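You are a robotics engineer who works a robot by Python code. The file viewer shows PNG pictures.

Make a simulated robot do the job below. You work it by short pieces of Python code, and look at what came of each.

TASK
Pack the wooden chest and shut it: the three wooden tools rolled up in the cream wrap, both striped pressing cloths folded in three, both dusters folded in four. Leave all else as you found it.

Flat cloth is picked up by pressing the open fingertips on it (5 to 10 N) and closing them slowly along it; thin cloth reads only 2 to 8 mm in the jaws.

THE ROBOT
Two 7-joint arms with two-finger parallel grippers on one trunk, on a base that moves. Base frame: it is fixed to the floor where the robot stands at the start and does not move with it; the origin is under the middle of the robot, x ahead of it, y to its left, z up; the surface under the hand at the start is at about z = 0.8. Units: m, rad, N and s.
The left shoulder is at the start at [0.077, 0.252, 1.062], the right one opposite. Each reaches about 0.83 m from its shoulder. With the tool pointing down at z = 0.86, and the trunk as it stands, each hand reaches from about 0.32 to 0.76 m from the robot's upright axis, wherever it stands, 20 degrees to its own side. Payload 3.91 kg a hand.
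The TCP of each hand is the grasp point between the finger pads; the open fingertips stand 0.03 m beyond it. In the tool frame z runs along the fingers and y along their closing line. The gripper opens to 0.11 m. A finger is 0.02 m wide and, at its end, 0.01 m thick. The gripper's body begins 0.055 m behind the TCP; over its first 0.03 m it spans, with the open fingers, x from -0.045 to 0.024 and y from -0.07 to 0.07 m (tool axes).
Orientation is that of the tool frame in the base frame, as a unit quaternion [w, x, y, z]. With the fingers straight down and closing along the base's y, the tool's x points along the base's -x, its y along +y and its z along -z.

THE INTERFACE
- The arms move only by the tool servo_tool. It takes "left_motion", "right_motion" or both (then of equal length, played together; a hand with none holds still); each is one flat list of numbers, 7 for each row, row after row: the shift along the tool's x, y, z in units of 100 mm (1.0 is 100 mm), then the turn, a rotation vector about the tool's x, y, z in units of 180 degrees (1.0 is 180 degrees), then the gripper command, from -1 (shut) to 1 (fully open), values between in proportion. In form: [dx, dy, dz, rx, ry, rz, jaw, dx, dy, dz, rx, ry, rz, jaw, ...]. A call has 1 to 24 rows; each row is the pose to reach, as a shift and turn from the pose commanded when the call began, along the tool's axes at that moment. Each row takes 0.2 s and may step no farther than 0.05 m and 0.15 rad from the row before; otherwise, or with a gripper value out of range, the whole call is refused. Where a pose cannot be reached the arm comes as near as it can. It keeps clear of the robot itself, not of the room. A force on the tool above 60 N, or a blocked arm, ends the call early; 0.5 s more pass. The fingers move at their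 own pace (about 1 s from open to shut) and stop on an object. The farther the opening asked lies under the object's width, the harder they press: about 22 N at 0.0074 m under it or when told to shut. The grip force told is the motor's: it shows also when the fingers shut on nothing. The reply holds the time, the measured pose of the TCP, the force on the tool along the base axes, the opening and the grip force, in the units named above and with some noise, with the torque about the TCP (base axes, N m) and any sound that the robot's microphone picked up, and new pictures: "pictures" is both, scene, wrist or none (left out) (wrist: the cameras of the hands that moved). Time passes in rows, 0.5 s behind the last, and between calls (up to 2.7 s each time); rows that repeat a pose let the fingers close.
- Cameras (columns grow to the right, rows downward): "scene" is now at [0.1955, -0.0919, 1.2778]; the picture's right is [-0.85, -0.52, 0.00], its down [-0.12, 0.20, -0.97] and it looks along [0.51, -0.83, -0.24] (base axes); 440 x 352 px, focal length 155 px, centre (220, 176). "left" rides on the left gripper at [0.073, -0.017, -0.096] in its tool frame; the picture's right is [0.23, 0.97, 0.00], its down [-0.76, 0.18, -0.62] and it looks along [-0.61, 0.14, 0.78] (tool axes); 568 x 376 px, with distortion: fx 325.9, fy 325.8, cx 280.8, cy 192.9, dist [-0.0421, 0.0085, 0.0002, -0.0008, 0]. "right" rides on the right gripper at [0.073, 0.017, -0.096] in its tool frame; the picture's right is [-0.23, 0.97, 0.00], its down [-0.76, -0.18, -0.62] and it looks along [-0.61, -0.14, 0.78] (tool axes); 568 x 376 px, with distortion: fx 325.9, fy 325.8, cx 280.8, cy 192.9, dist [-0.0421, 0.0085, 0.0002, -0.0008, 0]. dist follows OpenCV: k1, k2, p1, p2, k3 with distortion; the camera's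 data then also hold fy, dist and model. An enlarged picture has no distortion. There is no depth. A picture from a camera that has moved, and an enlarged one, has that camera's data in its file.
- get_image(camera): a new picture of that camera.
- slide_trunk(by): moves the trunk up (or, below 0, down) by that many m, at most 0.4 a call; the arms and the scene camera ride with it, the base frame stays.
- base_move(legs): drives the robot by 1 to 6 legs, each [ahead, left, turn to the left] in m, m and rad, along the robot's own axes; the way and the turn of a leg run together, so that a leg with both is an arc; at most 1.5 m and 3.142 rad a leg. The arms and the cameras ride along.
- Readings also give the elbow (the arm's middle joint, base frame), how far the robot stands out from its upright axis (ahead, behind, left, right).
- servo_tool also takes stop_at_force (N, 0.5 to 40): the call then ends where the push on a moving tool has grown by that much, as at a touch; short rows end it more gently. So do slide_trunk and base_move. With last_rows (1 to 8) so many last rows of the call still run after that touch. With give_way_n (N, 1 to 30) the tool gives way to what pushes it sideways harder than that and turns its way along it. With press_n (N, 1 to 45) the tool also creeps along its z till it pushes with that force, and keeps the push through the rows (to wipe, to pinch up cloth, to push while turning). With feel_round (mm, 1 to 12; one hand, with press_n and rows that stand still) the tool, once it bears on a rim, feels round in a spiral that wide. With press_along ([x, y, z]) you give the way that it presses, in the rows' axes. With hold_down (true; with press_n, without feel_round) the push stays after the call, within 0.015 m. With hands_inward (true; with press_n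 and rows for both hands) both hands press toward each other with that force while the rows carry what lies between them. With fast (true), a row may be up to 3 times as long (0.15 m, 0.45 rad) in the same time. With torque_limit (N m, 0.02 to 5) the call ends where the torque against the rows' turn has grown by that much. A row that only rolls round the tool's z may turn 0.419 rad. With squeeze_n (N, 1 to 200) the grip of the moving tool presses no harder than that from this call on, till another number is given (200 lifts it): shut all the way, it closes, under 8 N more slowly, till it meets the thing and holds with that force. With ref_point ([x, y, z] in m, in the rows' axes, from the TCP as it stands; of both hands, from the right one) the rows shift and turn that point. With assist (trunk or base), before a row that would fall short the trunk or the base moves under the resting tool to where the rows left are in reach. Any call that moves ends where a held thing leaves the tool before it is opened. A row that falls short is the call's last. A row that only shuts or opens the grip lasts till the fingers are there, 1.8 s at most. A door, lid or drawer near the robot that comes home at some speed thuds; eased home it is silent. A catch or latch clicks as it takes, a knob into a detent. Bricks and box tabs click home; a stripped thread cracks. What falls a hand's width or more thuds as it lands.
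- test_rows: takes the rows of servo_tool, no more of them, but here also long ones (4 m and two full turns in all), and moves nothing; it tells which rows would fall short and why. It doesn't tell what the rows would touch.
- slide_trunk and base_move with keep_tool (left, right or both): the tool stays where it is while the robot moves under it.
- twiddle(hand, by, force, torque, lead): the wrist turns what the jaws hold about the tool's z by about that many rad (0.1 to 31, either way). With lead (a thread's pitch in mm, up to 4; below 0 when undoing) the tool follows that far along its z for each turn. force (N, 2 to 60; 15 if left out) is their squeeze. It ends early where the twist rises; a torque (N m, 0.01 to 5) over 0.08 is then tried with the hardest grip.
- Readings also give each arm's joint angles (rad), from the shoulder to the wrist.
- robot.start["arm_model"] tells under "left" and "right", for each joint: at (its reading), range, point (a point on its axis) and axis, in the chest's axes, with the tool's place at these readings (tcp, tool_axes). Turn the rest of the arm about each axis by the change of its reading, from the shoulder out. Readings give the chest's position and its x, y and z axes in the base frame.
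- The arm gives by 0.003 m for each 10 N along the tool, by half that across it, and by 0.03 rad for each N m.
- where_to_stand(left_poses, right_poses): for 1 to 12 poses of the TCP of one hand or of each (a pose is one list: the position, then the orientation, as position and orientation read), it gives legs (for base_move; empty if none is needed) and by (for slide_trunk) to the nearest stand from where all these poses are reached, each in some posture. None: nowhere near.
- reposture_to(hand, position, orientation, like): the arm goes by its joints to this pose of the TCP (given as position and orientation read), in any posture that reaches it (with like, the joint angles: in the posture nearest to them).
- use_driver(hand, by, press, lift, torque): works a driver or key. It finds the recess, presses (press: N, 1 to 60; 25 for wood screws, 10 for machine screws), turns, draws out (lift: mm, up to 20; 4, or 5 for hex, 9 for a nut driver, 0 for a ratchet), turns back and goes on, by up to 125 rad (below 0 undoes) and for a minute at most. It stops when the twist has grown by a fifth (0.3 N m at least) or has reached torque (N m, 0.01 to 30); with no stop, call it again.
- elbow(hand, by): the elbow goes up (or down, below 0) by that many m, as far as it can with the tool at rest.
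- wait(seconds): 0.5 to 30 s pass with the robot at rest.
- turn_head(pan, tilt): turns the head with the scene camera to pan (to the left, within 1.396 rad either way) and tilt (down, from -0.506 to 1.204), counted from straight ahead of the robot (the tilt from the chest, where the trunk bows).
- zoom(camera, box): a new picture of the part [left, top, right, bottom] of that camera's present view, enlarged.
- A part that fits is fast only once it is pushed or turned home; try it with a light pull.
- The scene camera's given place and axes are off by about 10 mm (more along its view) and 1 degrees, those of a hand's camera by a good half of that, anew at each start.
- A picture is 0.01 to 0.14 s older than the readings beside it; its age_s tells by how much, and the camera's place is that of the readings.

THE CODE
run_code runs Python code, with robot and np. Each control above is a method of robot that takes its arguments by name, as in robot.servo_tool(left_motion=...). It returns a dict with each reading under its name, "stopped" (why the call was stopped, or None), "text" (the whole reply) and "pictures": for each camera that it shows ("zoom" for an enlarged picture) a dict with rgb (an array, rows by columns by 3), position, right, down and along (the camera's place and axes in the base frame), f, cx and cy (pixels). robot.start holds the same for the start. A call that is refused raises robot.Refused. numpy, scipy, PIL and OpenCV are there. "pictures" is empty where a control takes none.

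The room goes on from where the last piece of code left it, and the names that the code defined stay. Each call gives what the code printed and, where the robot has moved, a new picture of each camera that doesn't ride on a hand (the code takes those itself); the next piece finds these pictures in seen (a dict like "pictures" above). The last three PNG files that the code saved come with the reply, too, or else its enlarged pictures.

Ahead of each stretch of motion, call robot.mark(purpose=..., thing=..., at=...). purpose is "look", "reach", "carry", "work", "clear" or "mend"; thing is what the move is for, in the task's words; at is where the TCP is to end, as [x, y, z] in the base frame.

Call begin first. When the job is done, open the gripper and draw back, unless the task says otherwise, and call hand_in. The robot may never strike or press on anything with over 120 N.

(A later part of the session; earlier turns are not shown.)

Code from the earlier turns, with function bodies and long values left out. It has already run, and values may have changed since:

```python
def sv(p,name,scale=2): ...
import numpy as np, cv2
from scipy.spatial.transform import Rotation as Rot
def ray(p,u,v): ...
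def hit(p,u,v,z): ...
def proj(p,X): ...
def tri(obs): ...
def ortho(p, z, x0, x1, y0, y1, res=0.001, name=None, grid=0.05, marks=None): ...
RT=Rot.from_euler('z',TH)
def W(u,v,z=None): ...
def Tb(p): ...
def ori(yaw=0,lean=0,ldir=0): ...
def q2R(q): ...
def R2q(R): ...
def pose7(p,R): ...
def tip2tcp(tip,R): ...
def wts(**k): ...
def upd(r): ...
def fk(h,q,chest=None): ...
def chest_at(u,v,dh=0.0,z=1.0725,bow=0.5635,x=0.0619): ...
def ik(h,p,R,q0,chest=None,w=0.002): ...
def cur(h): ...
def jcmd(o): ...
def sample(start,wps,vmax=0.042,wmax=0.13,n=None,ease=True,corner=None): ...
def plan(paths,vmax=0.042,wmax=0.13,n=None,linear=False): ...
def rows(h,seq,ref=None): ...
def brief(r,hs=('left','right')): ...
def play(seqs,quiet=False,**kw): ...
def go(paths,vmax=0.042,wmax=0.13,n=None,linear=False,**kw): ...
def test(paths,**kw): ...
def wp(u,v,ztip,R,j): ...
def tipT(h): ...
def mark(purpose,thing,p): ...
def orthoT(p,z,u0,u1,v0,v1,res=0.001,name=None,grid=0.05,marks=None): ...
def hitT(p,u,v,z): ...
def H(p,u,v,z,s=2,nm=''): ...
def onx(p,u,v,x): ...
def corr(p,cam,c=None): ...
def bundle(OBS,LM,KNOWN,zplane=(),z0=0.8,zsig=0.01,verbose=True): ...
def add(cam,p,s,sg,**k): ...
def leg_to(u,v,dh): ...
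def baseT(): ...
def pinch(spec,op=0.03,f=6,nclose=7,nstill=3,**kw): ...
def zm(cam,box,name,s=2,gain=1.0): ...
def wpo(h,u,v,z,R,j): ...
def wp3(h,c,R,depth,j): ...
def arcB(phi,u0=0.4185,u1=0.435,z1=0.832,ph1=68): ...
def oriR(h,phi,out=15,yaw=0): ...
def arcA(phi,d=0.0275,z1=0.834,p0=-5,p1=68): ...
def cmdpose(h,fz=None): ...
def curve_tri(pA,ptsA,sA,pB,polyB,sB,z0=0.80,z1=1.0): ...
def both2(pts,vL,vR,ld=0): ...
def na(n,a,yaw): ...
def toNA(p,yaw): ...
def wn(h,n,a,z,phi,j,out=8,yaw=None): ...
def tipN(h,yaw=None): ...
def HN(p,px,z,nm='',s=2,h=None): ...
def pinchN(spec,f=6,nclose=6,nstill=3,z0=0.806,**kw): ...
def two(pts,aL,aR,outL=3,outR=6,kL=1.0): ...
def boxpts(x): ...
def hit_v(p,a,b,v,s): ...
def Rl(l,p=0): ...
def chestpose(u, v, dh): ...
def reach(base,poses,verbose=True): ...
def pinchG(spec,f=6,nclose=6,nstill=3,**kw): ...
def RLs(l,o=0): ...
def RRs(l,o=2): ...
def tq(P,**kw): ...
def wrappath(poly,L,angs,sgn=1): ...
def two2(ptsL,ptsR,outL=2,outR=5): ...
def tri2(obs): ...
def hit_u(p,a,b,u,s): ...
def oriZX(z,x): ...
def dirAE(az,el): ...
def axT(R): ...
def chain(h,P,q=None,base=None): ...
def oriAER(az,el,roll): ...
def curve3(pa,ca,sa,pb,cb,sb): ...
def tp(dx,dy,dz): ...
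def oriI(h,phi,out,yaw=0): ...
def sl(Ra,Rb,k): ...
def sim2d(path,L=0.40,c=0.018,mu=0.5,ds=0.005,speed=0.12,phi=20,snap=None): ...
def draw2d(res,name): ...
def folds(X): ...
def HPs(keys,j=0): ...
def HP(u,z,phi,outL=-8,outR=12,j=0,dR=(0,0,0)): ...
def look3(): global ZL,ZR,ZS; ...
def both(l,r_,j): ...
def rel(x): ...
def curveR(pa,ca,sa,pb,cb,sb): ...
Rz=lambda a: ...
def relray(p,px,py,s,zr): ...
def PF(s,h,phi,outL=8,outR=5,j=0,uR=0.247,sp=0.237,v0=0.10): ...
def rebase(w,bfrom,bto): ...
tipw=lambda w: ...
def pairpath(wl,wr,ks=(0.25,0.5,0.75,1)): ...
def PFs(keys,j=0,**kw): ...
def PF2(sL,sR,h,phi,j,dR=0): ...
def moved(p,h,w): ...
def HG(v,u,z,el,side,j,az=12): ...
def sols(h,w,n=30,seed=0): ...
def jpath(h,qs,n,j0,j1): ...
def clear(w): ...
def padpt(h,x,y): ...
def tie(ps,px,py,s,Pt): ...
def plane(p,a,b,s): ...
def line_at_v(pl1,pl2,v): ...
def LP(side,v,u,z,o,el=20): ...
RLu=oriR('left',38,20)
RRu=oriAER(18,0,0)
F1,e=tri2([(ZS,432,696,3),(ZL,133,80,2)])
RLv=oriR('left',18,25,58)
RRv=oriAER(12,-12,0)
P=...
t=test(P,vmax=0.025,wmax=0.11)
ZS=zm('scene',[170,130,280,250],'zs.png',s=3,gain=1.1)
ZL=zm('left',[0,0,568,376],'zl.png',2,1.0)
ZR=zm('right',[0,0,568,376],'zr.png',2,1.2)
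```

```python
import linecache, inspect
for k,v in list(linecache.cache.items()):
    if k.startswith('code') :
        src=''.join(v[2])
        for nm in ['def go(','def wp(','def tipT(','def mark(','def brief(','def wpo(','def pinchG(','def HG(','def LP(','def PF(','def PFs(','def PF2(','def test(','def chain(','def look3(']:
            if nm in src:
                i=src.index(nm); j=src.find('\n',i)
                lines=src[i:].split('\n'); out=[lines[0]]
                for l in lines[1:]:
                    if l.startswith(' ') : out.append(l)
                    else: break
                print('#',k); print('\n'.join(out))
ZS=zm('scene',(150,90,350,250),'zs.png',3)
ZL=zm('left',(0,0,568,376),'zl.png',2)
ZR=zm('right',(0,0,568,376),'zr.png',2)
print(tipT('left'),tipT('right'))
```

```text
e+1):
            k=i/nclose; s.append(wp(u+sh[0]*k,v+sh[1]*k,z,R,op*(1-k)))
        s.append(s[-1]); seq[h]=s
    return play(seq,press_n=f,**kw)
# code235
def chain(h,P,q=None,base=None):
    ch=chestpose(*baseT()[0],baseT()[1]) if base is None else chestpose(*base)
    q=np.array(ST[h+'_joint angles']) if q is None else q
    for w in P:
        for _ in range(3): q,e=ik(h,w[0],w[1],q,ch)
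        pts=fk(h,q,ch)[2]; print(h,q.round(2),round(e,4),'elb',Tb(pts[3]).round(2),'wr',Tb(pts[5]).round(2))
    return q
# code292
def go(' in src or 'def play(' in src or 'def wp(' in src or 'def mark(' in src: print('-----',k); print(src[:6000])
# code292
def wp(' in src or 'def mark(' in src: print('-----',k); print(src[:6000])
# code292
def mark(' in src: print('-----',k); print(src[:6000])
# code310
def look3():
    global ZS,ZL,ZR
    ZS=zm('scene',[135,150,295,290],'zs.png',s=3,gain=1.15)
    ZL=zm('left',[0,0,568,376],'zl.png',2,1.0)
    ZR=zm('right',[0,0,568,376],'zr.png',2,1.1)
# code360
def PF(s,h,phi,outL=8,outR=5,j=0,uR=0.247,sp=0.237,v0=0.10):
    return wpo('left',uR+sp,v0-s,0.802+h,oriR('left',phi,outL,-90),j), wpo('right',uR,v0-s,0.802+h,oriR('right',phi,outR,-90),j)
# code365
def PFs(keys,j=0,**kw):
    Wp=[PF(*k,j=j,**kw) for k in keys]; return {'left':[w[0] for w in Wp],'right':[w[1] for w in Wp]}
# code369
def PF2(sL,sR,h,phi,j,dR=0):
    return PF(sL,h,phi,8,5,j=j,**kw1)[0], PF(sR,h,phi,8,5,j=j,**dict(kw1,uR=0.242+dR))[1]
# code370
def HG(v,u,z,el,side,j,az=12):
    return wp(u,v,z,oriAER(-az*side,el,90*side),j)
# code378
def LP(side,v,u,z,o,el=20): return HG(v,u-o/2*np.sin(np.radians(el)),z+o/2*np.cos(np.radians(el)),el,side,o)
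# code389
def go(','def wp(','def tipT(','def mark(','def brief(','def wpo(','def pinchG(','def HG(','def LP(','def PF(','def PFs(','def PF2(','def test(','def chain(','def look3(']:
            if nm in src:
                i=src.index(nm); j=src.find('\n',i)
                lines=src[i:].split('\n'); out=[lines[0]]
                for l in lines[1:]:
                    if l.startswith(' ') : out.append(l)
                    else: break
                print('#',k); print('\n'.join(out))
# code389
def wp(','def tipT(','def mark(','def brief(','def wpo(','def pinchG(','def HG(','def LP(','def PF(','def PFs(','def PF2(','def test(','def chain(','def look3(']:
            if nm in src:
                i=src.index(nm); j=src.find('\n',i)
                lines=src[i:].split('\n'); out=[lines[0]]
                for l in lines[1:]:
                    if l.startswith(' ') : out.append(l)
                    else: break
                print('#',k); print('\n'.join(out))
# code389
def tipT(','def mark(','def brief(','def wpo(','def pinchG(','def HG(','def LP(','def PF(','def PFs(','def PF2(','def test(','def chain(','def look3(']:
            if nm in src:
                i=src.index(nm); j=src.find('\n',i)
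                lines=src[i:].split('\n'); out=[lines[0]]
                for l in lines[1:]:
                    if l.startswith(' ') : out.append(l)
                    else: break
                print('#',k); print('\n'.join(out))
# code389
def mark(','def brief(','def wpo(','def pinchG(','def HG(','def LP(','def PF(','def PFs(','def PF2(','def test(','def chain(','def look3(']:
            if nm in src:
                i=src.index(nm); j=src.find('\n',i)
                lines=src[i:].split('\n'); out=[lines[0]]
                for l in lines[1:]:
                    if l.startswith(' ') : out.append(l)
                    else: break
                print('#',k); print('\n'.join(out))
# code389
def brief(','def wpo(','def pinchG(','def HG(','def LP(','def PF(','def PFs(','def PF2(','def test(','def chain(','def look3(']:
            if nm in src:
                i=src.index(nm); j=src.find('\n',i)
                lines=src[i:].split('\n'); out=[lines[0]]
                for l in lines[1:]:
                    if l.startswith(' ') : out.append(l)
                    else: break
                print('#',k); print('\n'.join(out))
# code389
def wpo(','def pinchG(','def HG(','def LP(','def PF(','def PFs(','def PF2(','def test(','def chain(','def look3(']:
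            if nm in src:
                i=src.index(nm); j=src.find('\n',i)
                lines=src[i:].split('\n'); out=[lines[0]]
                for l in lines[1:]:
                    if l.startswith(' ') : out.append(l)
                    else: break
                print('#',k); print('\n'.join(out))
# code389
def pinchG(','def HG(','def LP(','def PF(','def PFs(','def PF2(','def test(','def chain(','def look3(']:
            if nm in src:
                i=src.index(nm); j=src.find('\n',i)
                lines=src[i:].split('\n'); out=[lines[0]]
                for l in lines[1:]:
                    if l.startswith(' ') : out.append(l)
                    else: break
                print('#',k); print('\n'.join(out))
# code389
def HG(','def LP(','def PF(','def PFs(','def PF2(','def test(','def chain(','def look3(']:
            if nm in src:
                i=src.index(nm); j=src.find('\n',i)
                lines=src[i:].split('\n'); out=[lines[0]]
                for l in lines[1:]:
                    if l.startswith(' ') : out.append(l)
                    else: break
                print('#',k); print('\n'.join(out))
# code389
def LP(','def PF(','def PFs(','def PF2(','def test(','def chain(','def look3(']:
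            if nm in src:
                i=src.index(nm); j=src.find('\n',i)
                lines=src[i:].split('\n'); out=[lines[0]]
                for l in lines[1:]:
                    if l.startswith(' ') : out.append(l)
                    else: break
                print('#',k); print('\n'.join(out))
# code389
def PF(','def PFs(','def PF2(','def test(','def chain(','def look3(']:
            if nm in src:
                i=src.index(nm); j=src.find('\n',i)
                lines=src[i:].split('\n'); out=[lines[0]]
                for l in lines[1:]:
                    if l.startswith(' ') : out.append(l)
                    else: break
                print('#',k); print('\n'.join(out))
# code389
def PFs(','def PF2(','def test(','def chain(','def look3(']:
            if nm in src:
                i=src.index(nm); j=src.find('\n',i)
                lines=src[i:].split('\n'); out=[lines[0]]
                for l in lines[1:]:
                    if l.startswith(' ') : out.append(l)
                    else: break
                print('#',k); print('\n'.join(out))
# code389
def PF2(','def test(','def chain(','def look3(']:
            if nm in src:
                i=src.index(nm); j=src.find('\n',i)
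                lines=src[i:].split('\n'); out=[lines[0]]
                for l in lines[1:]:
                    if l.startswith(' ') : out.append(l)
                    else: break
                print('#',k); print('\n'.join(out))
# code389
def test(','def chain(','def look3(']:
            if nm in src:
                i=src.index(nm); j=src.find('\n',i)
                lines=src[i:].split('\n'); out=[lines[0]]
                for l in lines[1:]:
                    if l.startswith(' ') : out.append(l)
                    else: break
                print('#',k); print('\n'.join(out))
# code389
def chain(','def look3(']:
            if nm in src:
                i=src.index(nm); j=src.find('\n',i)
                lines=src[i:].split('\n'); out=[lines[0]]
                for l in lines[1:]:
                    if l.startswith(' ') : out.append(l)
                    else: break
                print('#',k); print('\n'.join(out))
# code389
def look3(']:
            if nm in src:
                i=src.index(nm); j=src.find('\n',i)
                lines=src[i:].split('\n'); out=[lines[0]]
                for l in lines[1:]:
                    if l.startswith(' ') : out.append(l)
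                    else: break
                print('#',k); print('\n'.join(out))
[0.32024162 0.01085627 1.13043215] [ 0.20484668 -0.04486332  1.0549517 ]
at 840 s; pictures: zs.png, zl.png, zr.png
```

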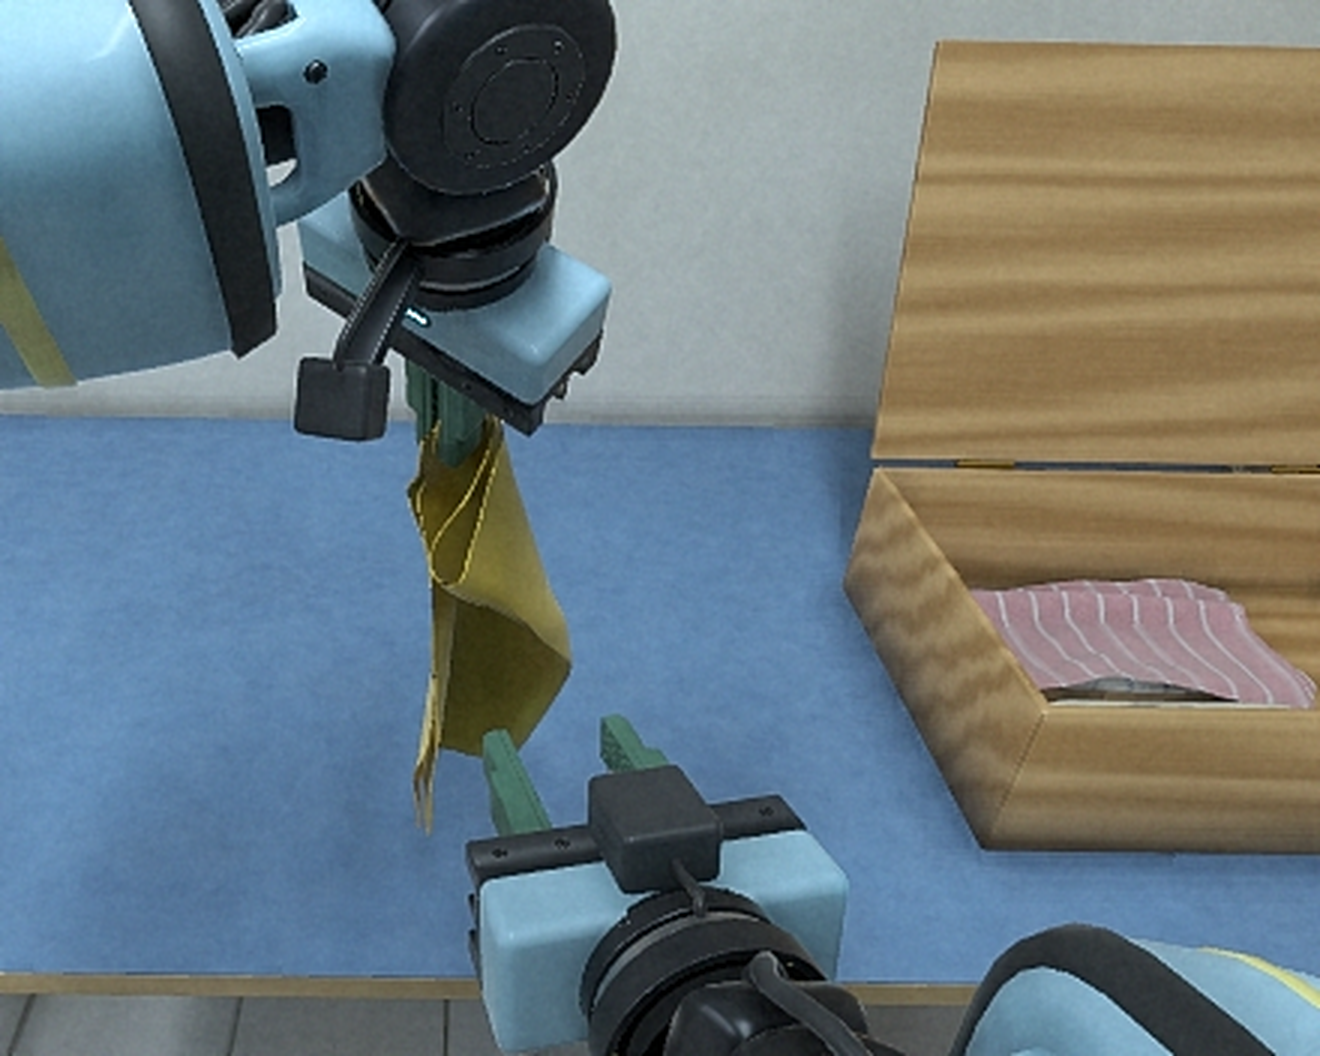

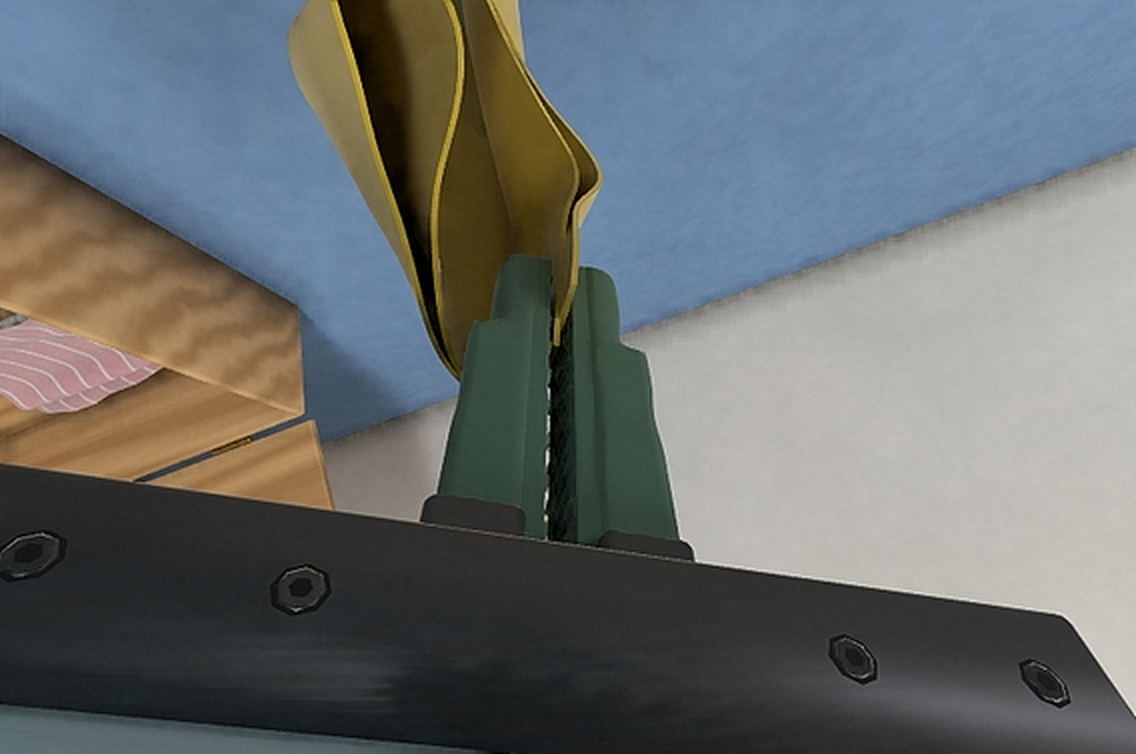

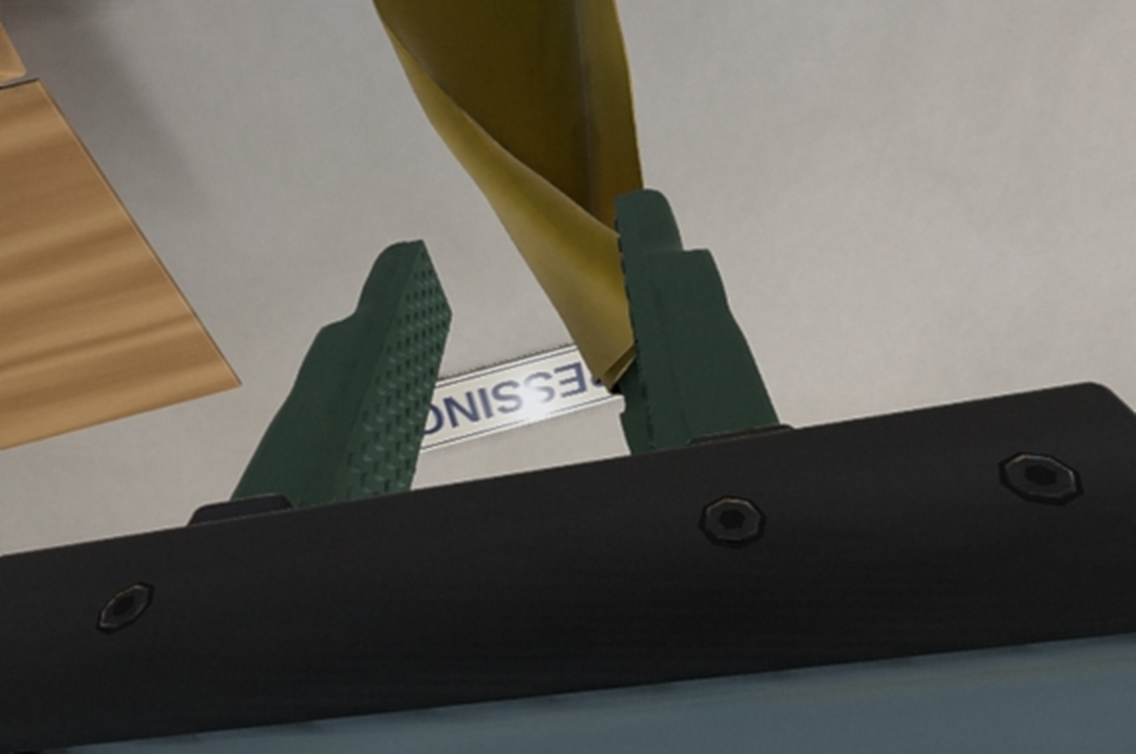

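```python
print(padpt('left',0,0), padpt('right',0,0.02),padpt('right',0,-0.02))
print('outer');curve3(ZL,[(335,0),(365,100),(390,200),(415,290),(440,360)],2,ZS,[(497,425),(487,480),(475,535),(462,575),(450,585)],3)
print('inner');curve3(ZL,[(452,0),(462,80),(448,160),(435,230)],2,ZS,[(490,440),(470,485),(445,520),(432,550),(437,578),(450,585)],3)
print('body');curve3(ZL,[(600,185),(560,115),(525,60)],2,ZS,[(420,440),(408,490),(425,540),(432,600),(432,680)],3)
print('fold');curve3(ZR,[(615,235),(560,190),(480,130),(420,70),(380,10)],2,ZS,[(440,590),(470,600),(520,622),(570,662)],3)
ZS2=zm('scene',(200,145,260,225),'zs.png',2)
```

```text
[0.3202 0.0109 1.1304] [ 0.2006 -0.0253  1.0549] [ 0.2091 -0.0644  1.055 ]
outer
   (array([2.6160e-01, 3.0000e-04, 1.0957e+00]), [0.0001, 0.0001])
   (array([ 0.2746, -0.0039,  1.104 ]), [0.0001, 0.0001])
   (array([ 0.2857, -0.0077,  1.1176]), [0.0, 0.0])
   (array([ 0.2966, -0.0108,  1.1314]), [0.0001, 0.0001])
   (array([ 0.3078, -0.0132,  1.1421]), [0.0001, 0.0001])
inner
   (array([0.2838, 0.0131, 1.0769]), [0.0008, 0.0008])
   (array([0.2832, 0.0125, 1.0998]), [0.0001, 0.0001])
   (array([0.2863, 0.0054, 1.1139]), [0.0001, 0.0001])
   (array([ 0.2917, -0.0021,  1.1235]), [0.0, 0.0])
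body
   (array([0.3247, 0.0281, 1.102 ]), [0.0, 0.0])
   (array([0.3435, 0.0209, 1.0563]), [0.0, 0.0])
   (array([0.3246, 0.0182, 1.0515]), [0.0, 0.0])
fold
   (array([ 0.271 , -0.0115,  1.0702]), [0.0001, 0.0001])
   (array([ 0.2836, -0.0243,  1.0544]), [0.0, 0.0])
   (array([ 0.2917, -0.0444,  1.0314]), [0.0, 0.0])
   (array([ 0.3054, -0.0573,  1.0103]), [0.0005, 0.0005])
   (array([ 0.3324, -0.0631,  0.9882]), [0.0028, 0.0028])
at 840 s; pictures: zs.png
```

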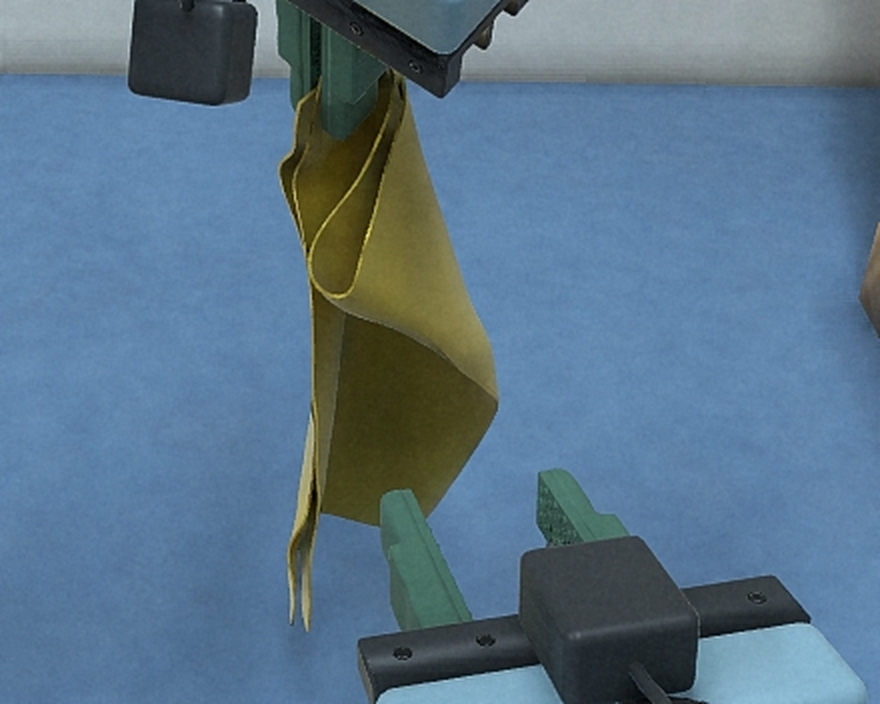

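```python
def bodypts(h,w):
    p,R=w[0],w[1]; sgn=-1 if h=='left' else 1
    P=[]
    for x in np.linspace(-0.045,0.024,5):
        for y in np.linspace(-0.07,0.07,8):
            for z in np.linspace(-0.055,-0.11,4): P.append([x,y,z])
    for a in np.linspace(0,2*np.pi,12):
        for z in np.linspace(-0.11,-0.25,6): P.append([0.045*np.cos(a),0.045*np.sin(a),z])
    for dx in(-0.018,0,0.018):
        for dy in(-0.02,0,0.02):
            for dz in(-0.018,0,0.018): P.append([0.083+dx,sgn*0.019+dy,-0.108+dz])
    for z in np.linspace(-0.05,0.03,6):
        for x in(-0.01,0.01):
            for y in (-w[2]/2-0.012,w[2]/2+0.012): P.append([x,y,z])
    return p+R.apply(np.array(P))
from scipy.spatial.distance import cdist
def gap(wl,wr): return cdist(bodypts('left',wl),bodypts('right',wr)).min().round(3)
print(wp(0.3,0,1.1,RLv,0.02))
F1=np.array([0.256,0.003,1.085]); Lt=tipT('left')
for yaw,az,el in [(58,-5,-15),(70,-3,-15),(70,0,-22),(78,3,-15)]:
    RL2=oriR('left',18,25,yaw); wl=wp(*Lt,RL2,0)
    F=Lt+Rot.from_euler('z',np.radians(yaw-58)).apply(F1-Lt)
    R2=oriAER(az,el,-8); d=dirAE(az,el)
    w0=wp(*(F-0.025*d+[0,0,0.008]),R2,0.04); w1=wp(*(F+0.025*d+[0,0,0.008]),R2,0.04)
    print(yaw,az,el,F.round(3),gap(wl,w0),gap(wl,w1), axT(R2))
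    chain('left',[wl]); chain('right',[w0,w1])
```

```text
(array([ 0.28013346, -0.05132218,  1.1258585 ]), Rotation.from_matrix(array([[-0.58244053,  0.64007294,  0.50106853],
                            [ 0.70654951,  0.70343097, -0.07728296],
                            [-0.40193385,  0.30901699, -0.86194993]])), 0.02)
58 -5 -15 [0.256 0.003 1.085] 0.022 0.022 [[-0.27 -0.12 -0.96]
 [ 0.05  0.99 -0.13]
 [ 0.96 -0.08 -0.26]]
left [ 2.18  0.2  -1.46  1.32  1.26 -1.55  0.47] 0.0 elb [0.06 0.27 1.25] wr [0.21 0.01 1.32]
right [ 1.68  0.1  -1.39  1.95 -0.02 -1.94  1.27] 0.0 elb [ 0.06 -0.27  1.09] wr [0.02 0.02 1.16]
right [ 1.67  0.13 -1.38  1.81 -0.02 -1.78  1.27] 0.0 elb [ 0.06 -0.28  1.09] wr [0.07 0.02 1.14]
70 -3 -15 [ 0.259 -0.01   1.085] 0.019 0.019 [[-0.26 -0.13 -0.96]
 [ 0.02  0.99 -0.13]
 [ 0.96 -0.05 -0.26]]
left [ 2.2   0.13 -1.48  1.24  1.24 -1.63  0.65] 0.0 elb [0.06 0.25 1.26] wr [ 0.21 -0.02  1.32]
right [ 1.68  0.17 -1.38  2.   -0.01 -1.9   1.26] 0.0 elb [ 0.06 -0.3   1.09] wr [0.02 0.   1.16]
right [ 1.67  0.19 -1.38  1.86 -0.   -1.73  1.26] 0.0 elb [ 0.06 -0.3   1.09] wr [ 0.07 -0.    1.14]
70 0 -22 [ 0.259 -0.01   1.085] 0.009 0.005 [[-0.37 -0.14 -0.92]
 [-0.05  0.99 -0.13]
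 [ 0.93 -0.   -0.37]]
left [ 2.2   0.13 -1.48  1.24  1.24 -1.63  0.65] 0.0 elb [0.06 0.25 1.26] wr [ 0.21 -0.02  1.32]
right [ 1.7   0.19 -1.31  2.01  0.17 -1.87  1.22] 0.0 elb [ 0.06 -0.3   1.1 ] wr [ 0.03 -0.01  1.18]
right [ 1.69  0.2  -1.32  1.87  0.15 -1.7   1.2 ] 0.0 elb [ 0.06 -0.31  1.09] wr [ 0.08 -0.01  1.17]
78 3 -15 [ 0.263 -0.018  1.085] 0.019 0.019 [[-0.25 -0.15 -0.96]
 [-0.09  0.99 -0.13]
 [ 0.96  0.05 -0.26]]
left [ 2.21  0.07 -1.5   1.18  1.23 -1.68  0.76] 0.0 elb [0.06 0.23 1.26] wr [ 0.22 -0.03  1.32]
right [ 1.68  0.27 -1.37  2.08  0.04 -1.77  1.24] 0.0 elb [ 0.06 -0.33  1.09] wr [ 0.03 -0.03  1.16]
right [ 1.68  0.27 -1.38  1.92  0.03 -1.61  1.24] 0.0 elb [ 0.06 -0.33  1.09] wr [ 0.07 -0.03  1.14]
at 840 s; pictures: none, as the robot has not moved
```

```python
yaw=72; RLv=oriR('left',18,25,yaw); wl=wp(*Lt,RLv,0)
F=Lt+Rot.from_euler('z',np.radians(yaw-58)).apply(F1-Lt)
RRv=oriAER(0,-14,-8); d=dirAE(0,-14)
w0=wp(*(F-0.028*d+[0.003,-0.005,0.006]),RRv,0.04)
print(gap(wl,w0))
mark('reach','yellow duster',w0[0])
r=go({'left':[wl],'right':[w0]},vmax=0.015,wmax=0.06)
```

```text
0.021
t=841.6 
 left T[0.3048 0.0064 1.1558] z^[ 0.49  0.14 -0.86] open 0.0029 grip 20.7 F[ 0.8  2.9 -0.4] q[ 2.2   0.12 -1.48  1.24  1.23 -1.65  0.68] elbowT[0.06 0.24 1.26]
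 right T[ 0.2064 -0.0176  1.1049] z^[ 0.97 -0.01 -0.24] open 0.0395 grip 0.0 F[-0.9 -0.2  0.9] q[ 1.67  0.22 -1.39  2.05 -0.01 -1.84  1.26] elbowT[ 0.06 -0.32  1.09]
  > left joints allow a turn about the tool's z of: [3.665, -2.618]
  > right joints allow a turn about the tool's z of: [2.618, -4.189]
 rows 5 err 0.0010
at 842 s; pictures: scene
```

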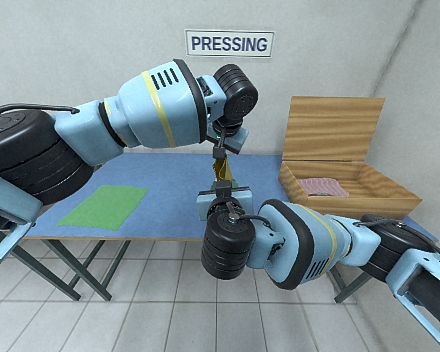

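```python
ZS=zm('scene',(190,140,270,220),'zs.png',2,1.2)
ZL=zm('left',(0,0,568,376),'zl.png',2)
ZR=zm('right',(0,0,568,376),'zr.png',2,1.2)
print(tipT('left'),tipT('right'),padpt('right',-0.01,0.02),padpt('right',-0.01,-0.02))
```

```text
[0.31950183 0.01047587 1.12998797] [ 0.23550219 -0.01775443  1.09773975] [0.2373 0.0034 1.1046] [ 0.2384 -0.0362  1.1101]
at 842 s; pictures: zs.png, zl.png, zr.png
```

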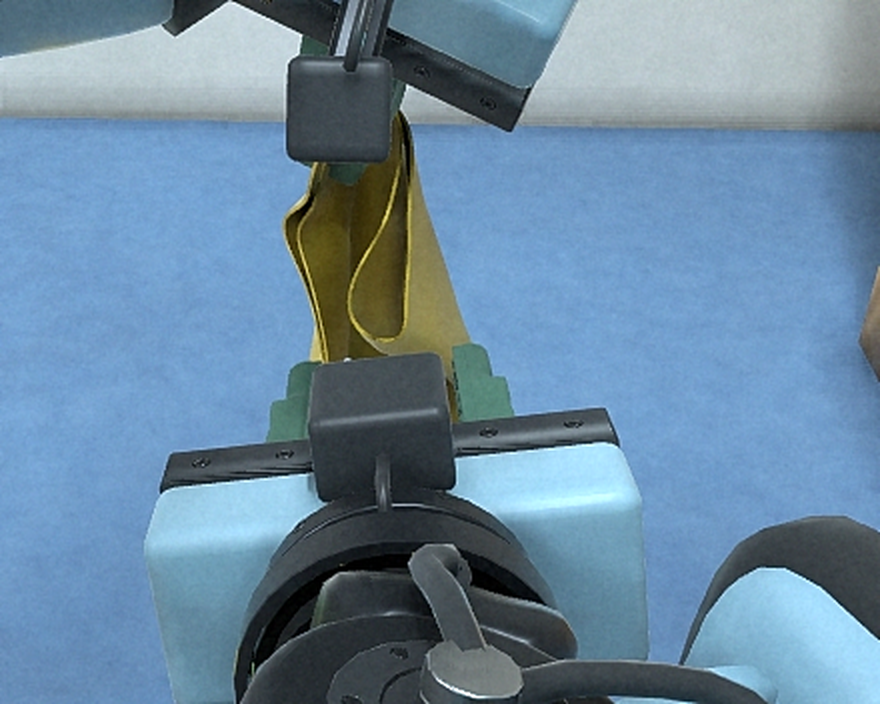

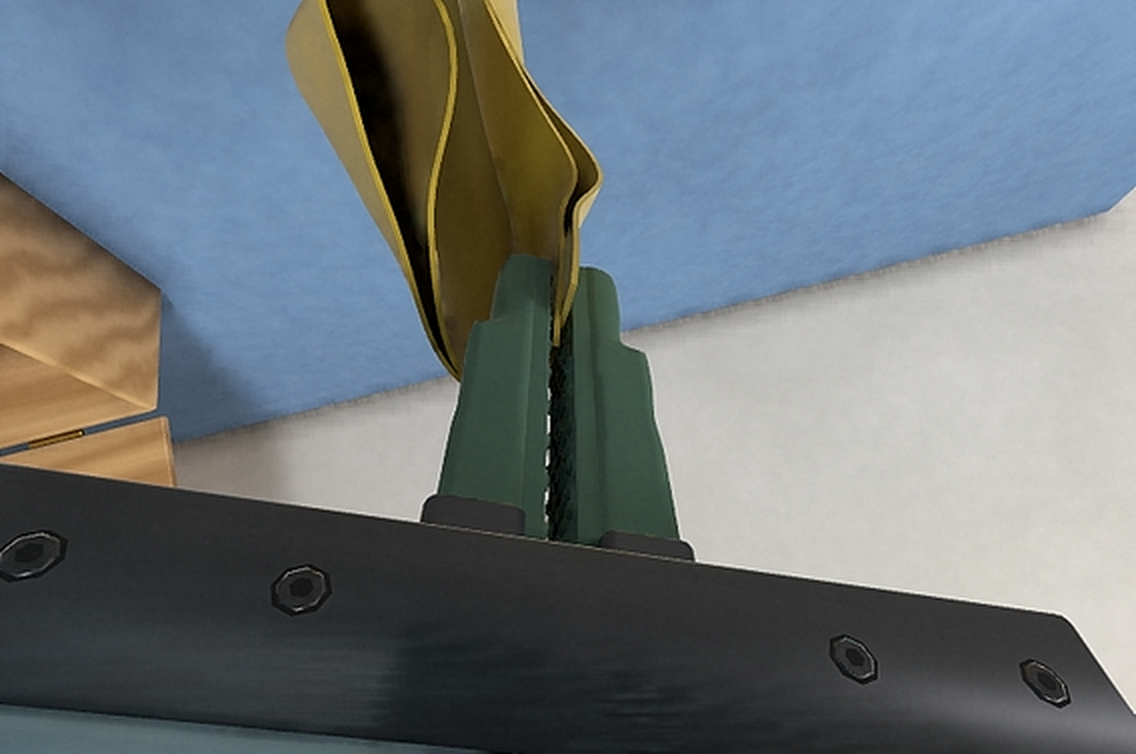

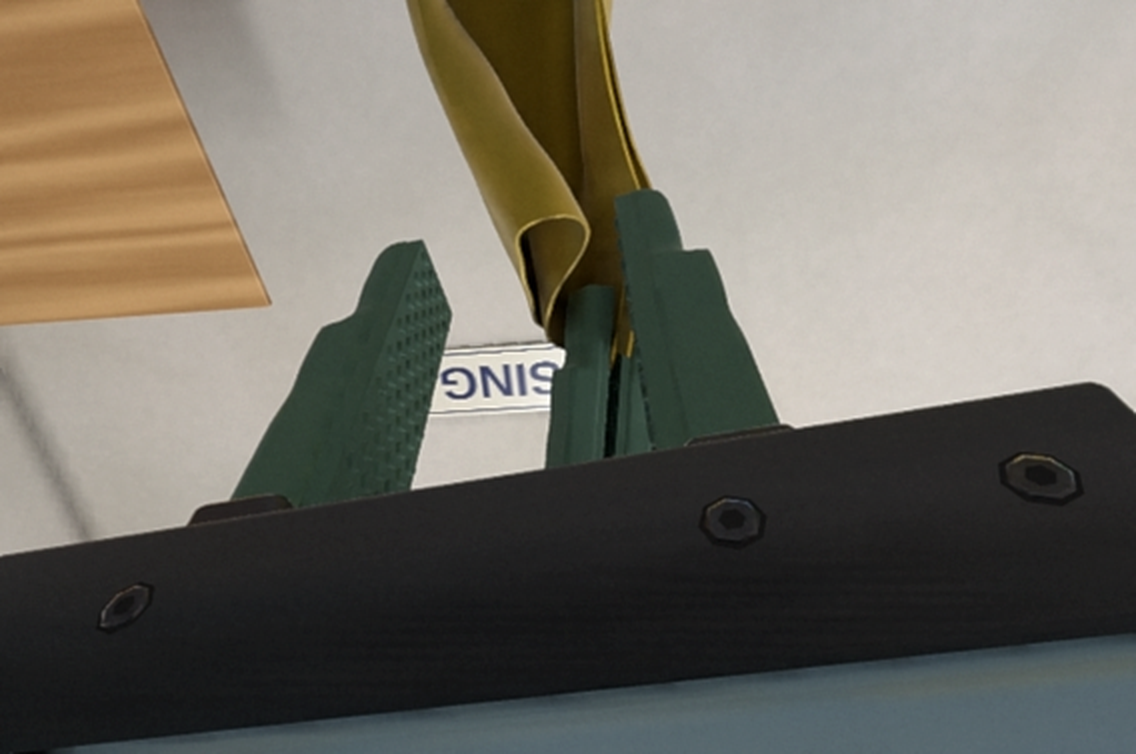

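```python
ZSt=tie(ZS,454,346,2,padpt('right',-0.009,-0.0198))
p,R=cur('right')
def inR(X,h='right'):
    p,R=cur(h); return (R.inv().apply(W(*X)-p)-[0,0,0.03]).round(4)
X,e=tri2([(ZSt,385,341,2),(ZR,556,216,2)]); print(X,e,inR(X))
X2,e=tri2([(ZSt,350,300,2),(ZR,588,240,2)]); print(X2,e,inR(X2))
X3,e=tri2([(ZSt,405,328,2),(ZR,518,236,2)]); print(X3,e,inR(X3))
X4,e=tri2([(ZSt,400,115,2),(ZR,548,338,2)]); print(X4,e,inR(X4))
print(inR(tipT('left')))
```

```text
delta [ 0.0019 -0.0043  0.0032]
[ 0.2624 -0.0134  1.0932] [0.0016, 0.0016] [-0.0026  0.0042  0.0272]
[ 0.2731 -0.0036  1.1021] [0.0007, 0.0007] [-0.0151  0.0124  0.0354]
[ 0.2637 -0.0217  1.0977] [0.0002, 0.0002] [-0.0061 -0.0047  0.0274]
[ 0.3216 -0.0198  1.1474] [0.0013, 0.0013] [-0.0679 -0.0111  0.0718]
[-0.0548  0.0213  0.0737]
at 842 s; pictures: none, as the robot has not moved
```

```python
p,R=cur('right'); t0=tipT('right')
t1=t0+RT.inv().apply(R.apply([-0.007,0.002,0.050]))
tm=t0+RT.inv().apply(R.apply([-0.006,0.002,0.025]))
mark('reach','yellow duster',wp(*t1,RRv,0)[0])
r=go({'right':[wp(*tm,RRv,0.04),wp(*t1,RRv,0.036),wp(*t1,RRv,0.0),wp(*t1,RRv,0.0)]},vmax=0.014)
ZS=zm('scene',(190,140,270,220),'zs.png',2,1.2)
ZL=zm('left',(0,0,568,376),'zl.png',2)
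ZR=zm('right',(0,0,568,376),'zr.png',2,1.2)
```

```text
t=844.1 
 right T[ 0.2569 -0.0149  1.0999] z^[ 0.97 -0.   -0.25] open 0.0027 grip 22.0 F[-0.7 -0.1  0.7] q[ 1.68  0.23 -1.38  1.89  0.01 -1.67  1.25] elbowT[ 0.06 -0.32  1.09]
  > right joints allow a turn about the tool's z of: [2.618, -4.189]
 rows 5 err 0.0005
at 845 s; pictures: scene, zs.png, zl.png, zr.png
```

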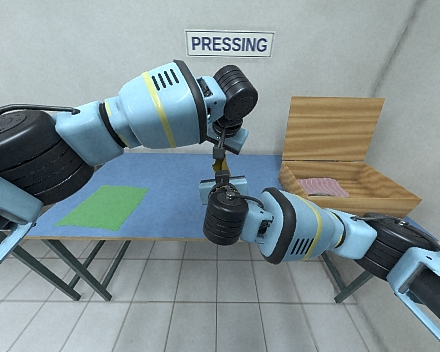

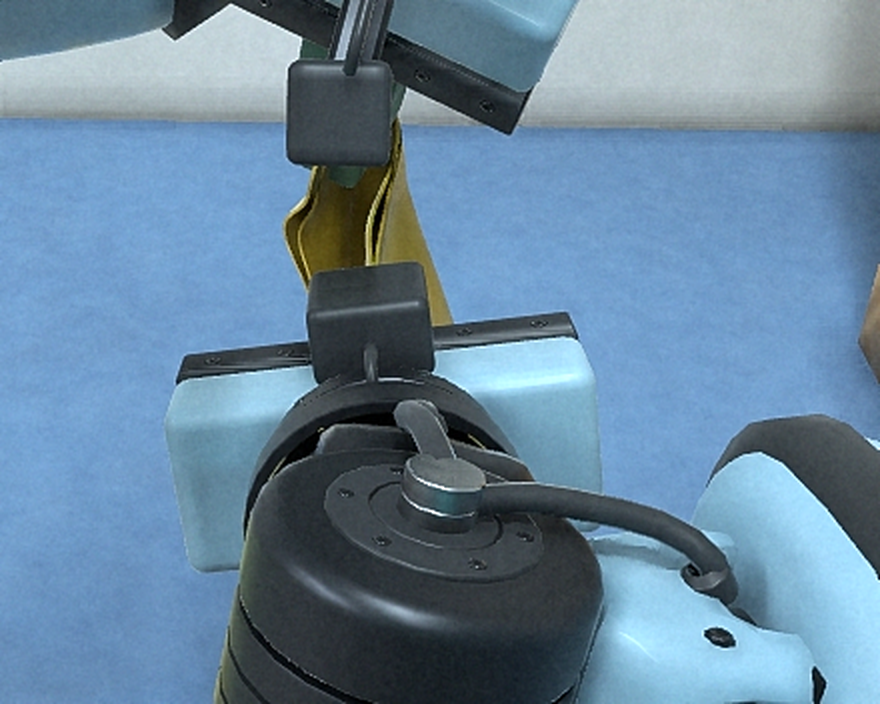

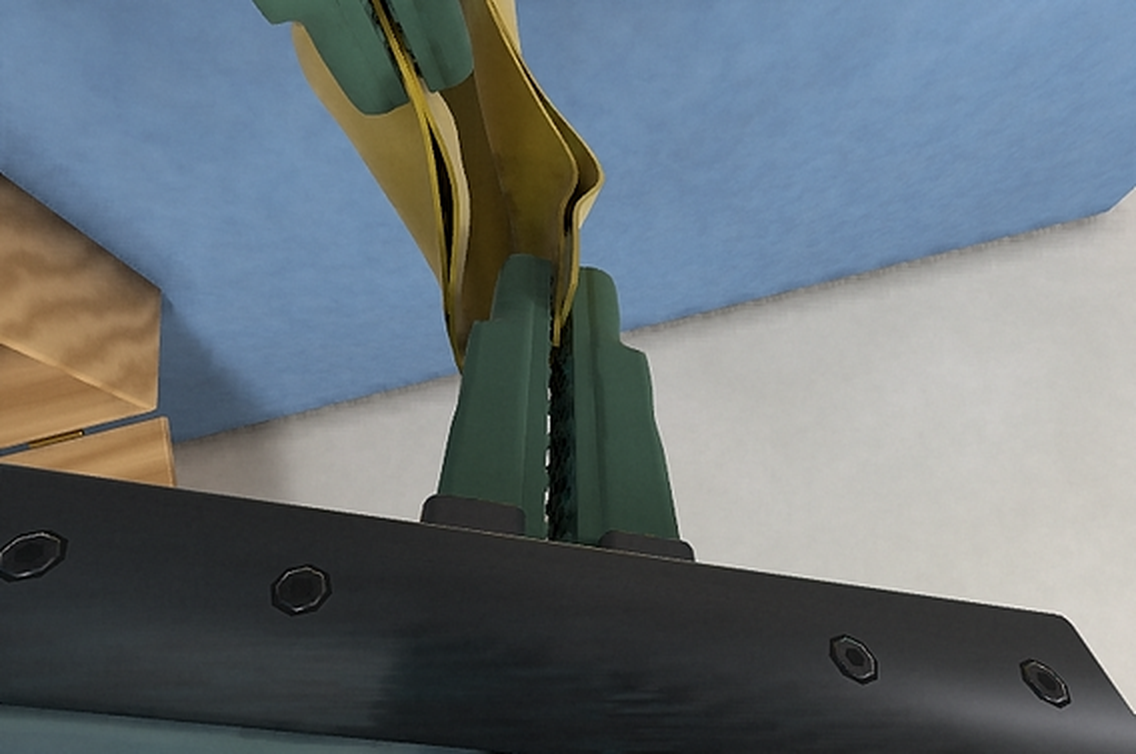

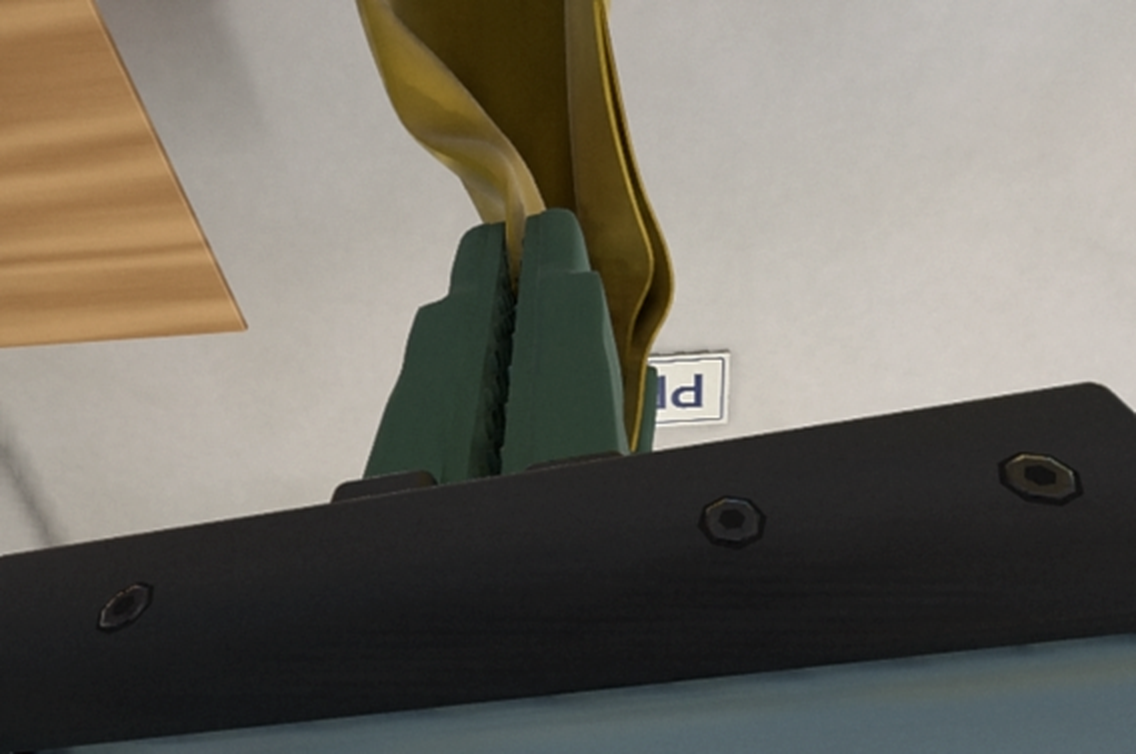

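```python
vL,vR=-0.580,-0.682
BC=(0.04,-0.33,-7.0)
print(baseT())
b0=(*baseT()[0],baseT()[1]); print(b0)
wl_c,wr_c=HP(0.515,1.225,12,10,22)
```

```text
(array([-0.315, -0.023]), 0.7)
(np.float64(-0.315), np.float64(-0.023), 0.7)
at 845 s; pictures: none, as the robot has not moved
```

```python
wl0,wr0=rebase(wl_c,b0,BC),rebase(wr_c,b0,BC)
print(tipw(wl0),tipw(wr0))
PP=pairpath(wl0,wr0,ks=np.linspace(0.125,1,8))
for a,b in zip(PP['left'],PP['right']): print(tipw(a).round(3),tipw(b).round(3),gap(a,b))
qL=chain('left',PP['left']); qR=chain('right',PP['right'])
zs=0.834
keys=[(0.517,zs+0.278,12,10,22),(0.555,zs+0.233,14,10,22),(0.60,zs+0.192,16,10,22),(0.668,zs+0.14,22,10,20),(0.604,zs+0.076,25,10,18),(0.545,zs+0.011,30,10,15)]
K=HPs(keys); chain('left',K['left'],qL,BC); chain('right',K['right'],qR,BC)
for a,b in zip(K['left'],K['right']):
    Pb=np.array([Tb(x) for x in bodypts('right',b)]); Pa=np.array([Tb(x) for x in bodypts('left',a)])
    m=Pb[Pb[:,2]<0.945]; print(gap(a,b), 'right minv',Pb[:,1].min().round(3), 'low part', (m[:,1].min().round(3), m[:,0].min().round(3),m[:,0].max().round(3)) if len(m) else None, 'maxu',Pb[:,0].max().round(3))
```

```text
[ 0.18921357 -0.20710236  1.225     ] [ 0.20783507 -0.30751272  1.228     ]
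[ 0.306 -0.017  1.16 ] [ 0.273 -0.052  1.121] 0.011
[ 0.292 -0.043  1.188] [ 0.261 -0.089  1.149] 0.014
[ 0.277 -0.069  1.209] [ 0.25  -0.127  1.173] 0.018
[ 0.261 -0.095  1.224] [ 0.241 -0.165  1.193] 0.016
[ 0.243 -0.121  1.232] [ 0.232 -0.202  1.208] 0.019
[ 0.225 -0.149  1.234] [ 0.224 -0.238  1.218] 0.025
[ 0.207 -0.177  1.23 ] [ 0.216 -0.273  1.224] 0.04
[ 0.189 -0.207  1.225] [ 0.208 -0.308  1.228] 0.063
left [ 2.24  0.06 -1.44  1.19  1.28 -1.67  0.55] 0.0 elb [0.05 0.22 1.27] wr [ 0.2  -0.04  1.35]
left [ 2.28  0.01 -1.4   1.12  1.34 -1.69  0.41] 0.0 elb [0.05 0.21 1.29] wr [ 0.19 -0.05  1.38]
left [ 2.32 -0.06 -1.36  1.05  1.39 -1.7   0.28] 0.0 elb [0.04 0.19 1.3 ] wr [ 0.18 -0.07  1.41]
left [ 2.35 -0.12 -1.33  0.97  1.43 -1.72  0.15] 0.0 elb [0.04 0.17 1.31] wr [ 0.17 -0.09  1.43]
left [ 2.37 -0.18 -1.3   0.91  1.47 -1.73  0.03] 0.0 elb [0.03 0.14 1.31] wr [ 0.16 -0.1   1.44]
left [ 2.38 -0.25 -1.27  0.83  1.5  -1.74 -0.09] 0.0 elb [0.02 0.12 1.32] wr [ 0.15 -0.13  1.44]
left [ 2.39 -0.33 -1.25  0.75  1.53 -1.74 -0.22] 0.0 elb [0.01 0.1  1.31] wr [ 0.15 -0.15  1.44]
left [ 2.53 -0.4  -1.57  0.64  1.94 -1.61 -0.37] 0.0015 elb [-0.02  0.07  1.34] wr [ 0.14 -0.17  1.44]
right [ 1.74  0.42 -1.3   2.07  0.25 -1.57  1.06] 0.0 elb [ 0.05 -0.38  1.12] wr [ 0.07 -0.08  1.19]
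right [ 1.81  0.6  -1.2   2.15  0.55 -1.43  0.83] 0.0 elb [ 0.03 -0.44  1.15] wr [ 0.07 -0.14  1.24]
right [ 1.87  0.76 -1.11  2.14  0.89 -1.31  0.53] 0.0 elb [ 0.   -0.48  1.17] wr [ 0.08 -0.2   1.28]
right [ 1.91  0.86 -1.02  2.06  1.23 -1.29  0.17] 0.0 elb [-0.02 -0.51  1.18] wr [ 0.09 -0.26  1.33]
right [ 1.94  0.91 -0.95  1.93  1.5  -1.38 -0.18] 0.0 elb [-0.03 -0.52  1.19] wr [ 0.11 -0.3   1.36]
right [ 1.98  0.91 -0.92  1.78  1.68 -1.53 -0.48] 0.0 elb [-0.04 -0.52  1.2 ] wr [ 0.13 -0.34  1.39]
right [ 2.02  0.89 -0.92  1.62  1.79 -1.72 -0.74] 0.0 elb [-0.03 -0.52  1.21] wr [ 0.15 -0.37  1.41]
right [ 2.08  0.86 -0.94  1.46  1.83 -1.92 -0.98] 0.0 elb [-0.03 -0.51  1.22] wr [ 0.18 -0.39  1.43]
left [ 2.38 -0.29 -1.68  0.99  1.85 -1.39 -0.19] 0.0 elb [ 0.39 -0.25  1.3 ] wr [ 0.47 -0.54  1.32]
left [ 2.29 -0.31 -1.75  0.91  1.79 -1.32 -0.25] 0.0 elb [ 0.4  -0.25  1.27] wr [ 0.5  -0.54  1.28]
left [ 2.18 -0.37 -1.8   0.72  1.75 -1.26 -0.38] 0.0 elb [ 0.4  -0.27  1.24] wr [ 0.54 -0.54  1.23]
left [ 1.95 -0.4  -1.57  0.51  1.31 -1.18 -0.52] 0.0123 elb [ 0.4  -0.28  1.17] wr [ 0.58 -0.53  1.17]
left [ 1.87 -0.31 -1.69  0.89  1.16 -1.18 -0.17] 0.0 elb [ 0.41 -0.25  1.15] wr [ 0.51 -0.54  1.11]
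left [ 1.78 -0.29 -1.83  1.13  0.93 -1.18  0.15] 0.0 elb [ 0.41 -0.25  1.11] wr [ 0.44 -0.54  1.03]
right [ 1.84  0.99 -0.98  1.67  1.78 -1.69 -1.02] 0.0 elb [ 0.23 -0.87  1.17] wr [ 0.48 -0.76  1.31]
right [ 1.77  0.94 -1.01  1.59  1.69 -1.58 -1.11] 0.0 elb [ 0.24 -0.87  1.15] wr [ 0.51 -0.76  1.27]
right [ 1.72  0.86 -1.05  1.44  1.62 -1.48 -1.21] 0.0 elb [ 0.27 -0.85  1.14] wr [ 0.55 -0.76  1.23]
right [ 1.68  0.72 -1.09  1.2   1.5  -1.31 -1.36] 0.0 elb [ 0.3  -0.82  1.12] wr [ 0.6  -0.76  1.17]
right [ 1.49  0.92 -1.11  1.58  1.41 -1.12 -1.21] 0.0 elb [ 0.23 -0.86  1.09] wr [ 0.52 -0.75  1.1 ]
right [ 1.29  1.08 -1.16  1.83  1.16 -0.89 -1.03] 0.0 elb [ 0.17 -0.88  1.07] wr [ 0.44 -0.74  1.03]
0.063 right minv -0.834 low part None maxu 0.576
0.063 right minv -0.834 low part None maxu 0.611
0.063 right minv -0.834 low part None maxu 0.653
0.06 right minv -0.83 low part None maxu 0.711
0.056 right minv -0.826 low part (np.float64(-0.701), np.float64(0.584), np.float64(0.621)) maxu 0.641
0.051 right minv -0.82 low part (np.float64(-0.82), np.float64(0.416), np.float64(0.562)) maxu 0.573
at 845 s; pictures: none, as the robot has not moved
```

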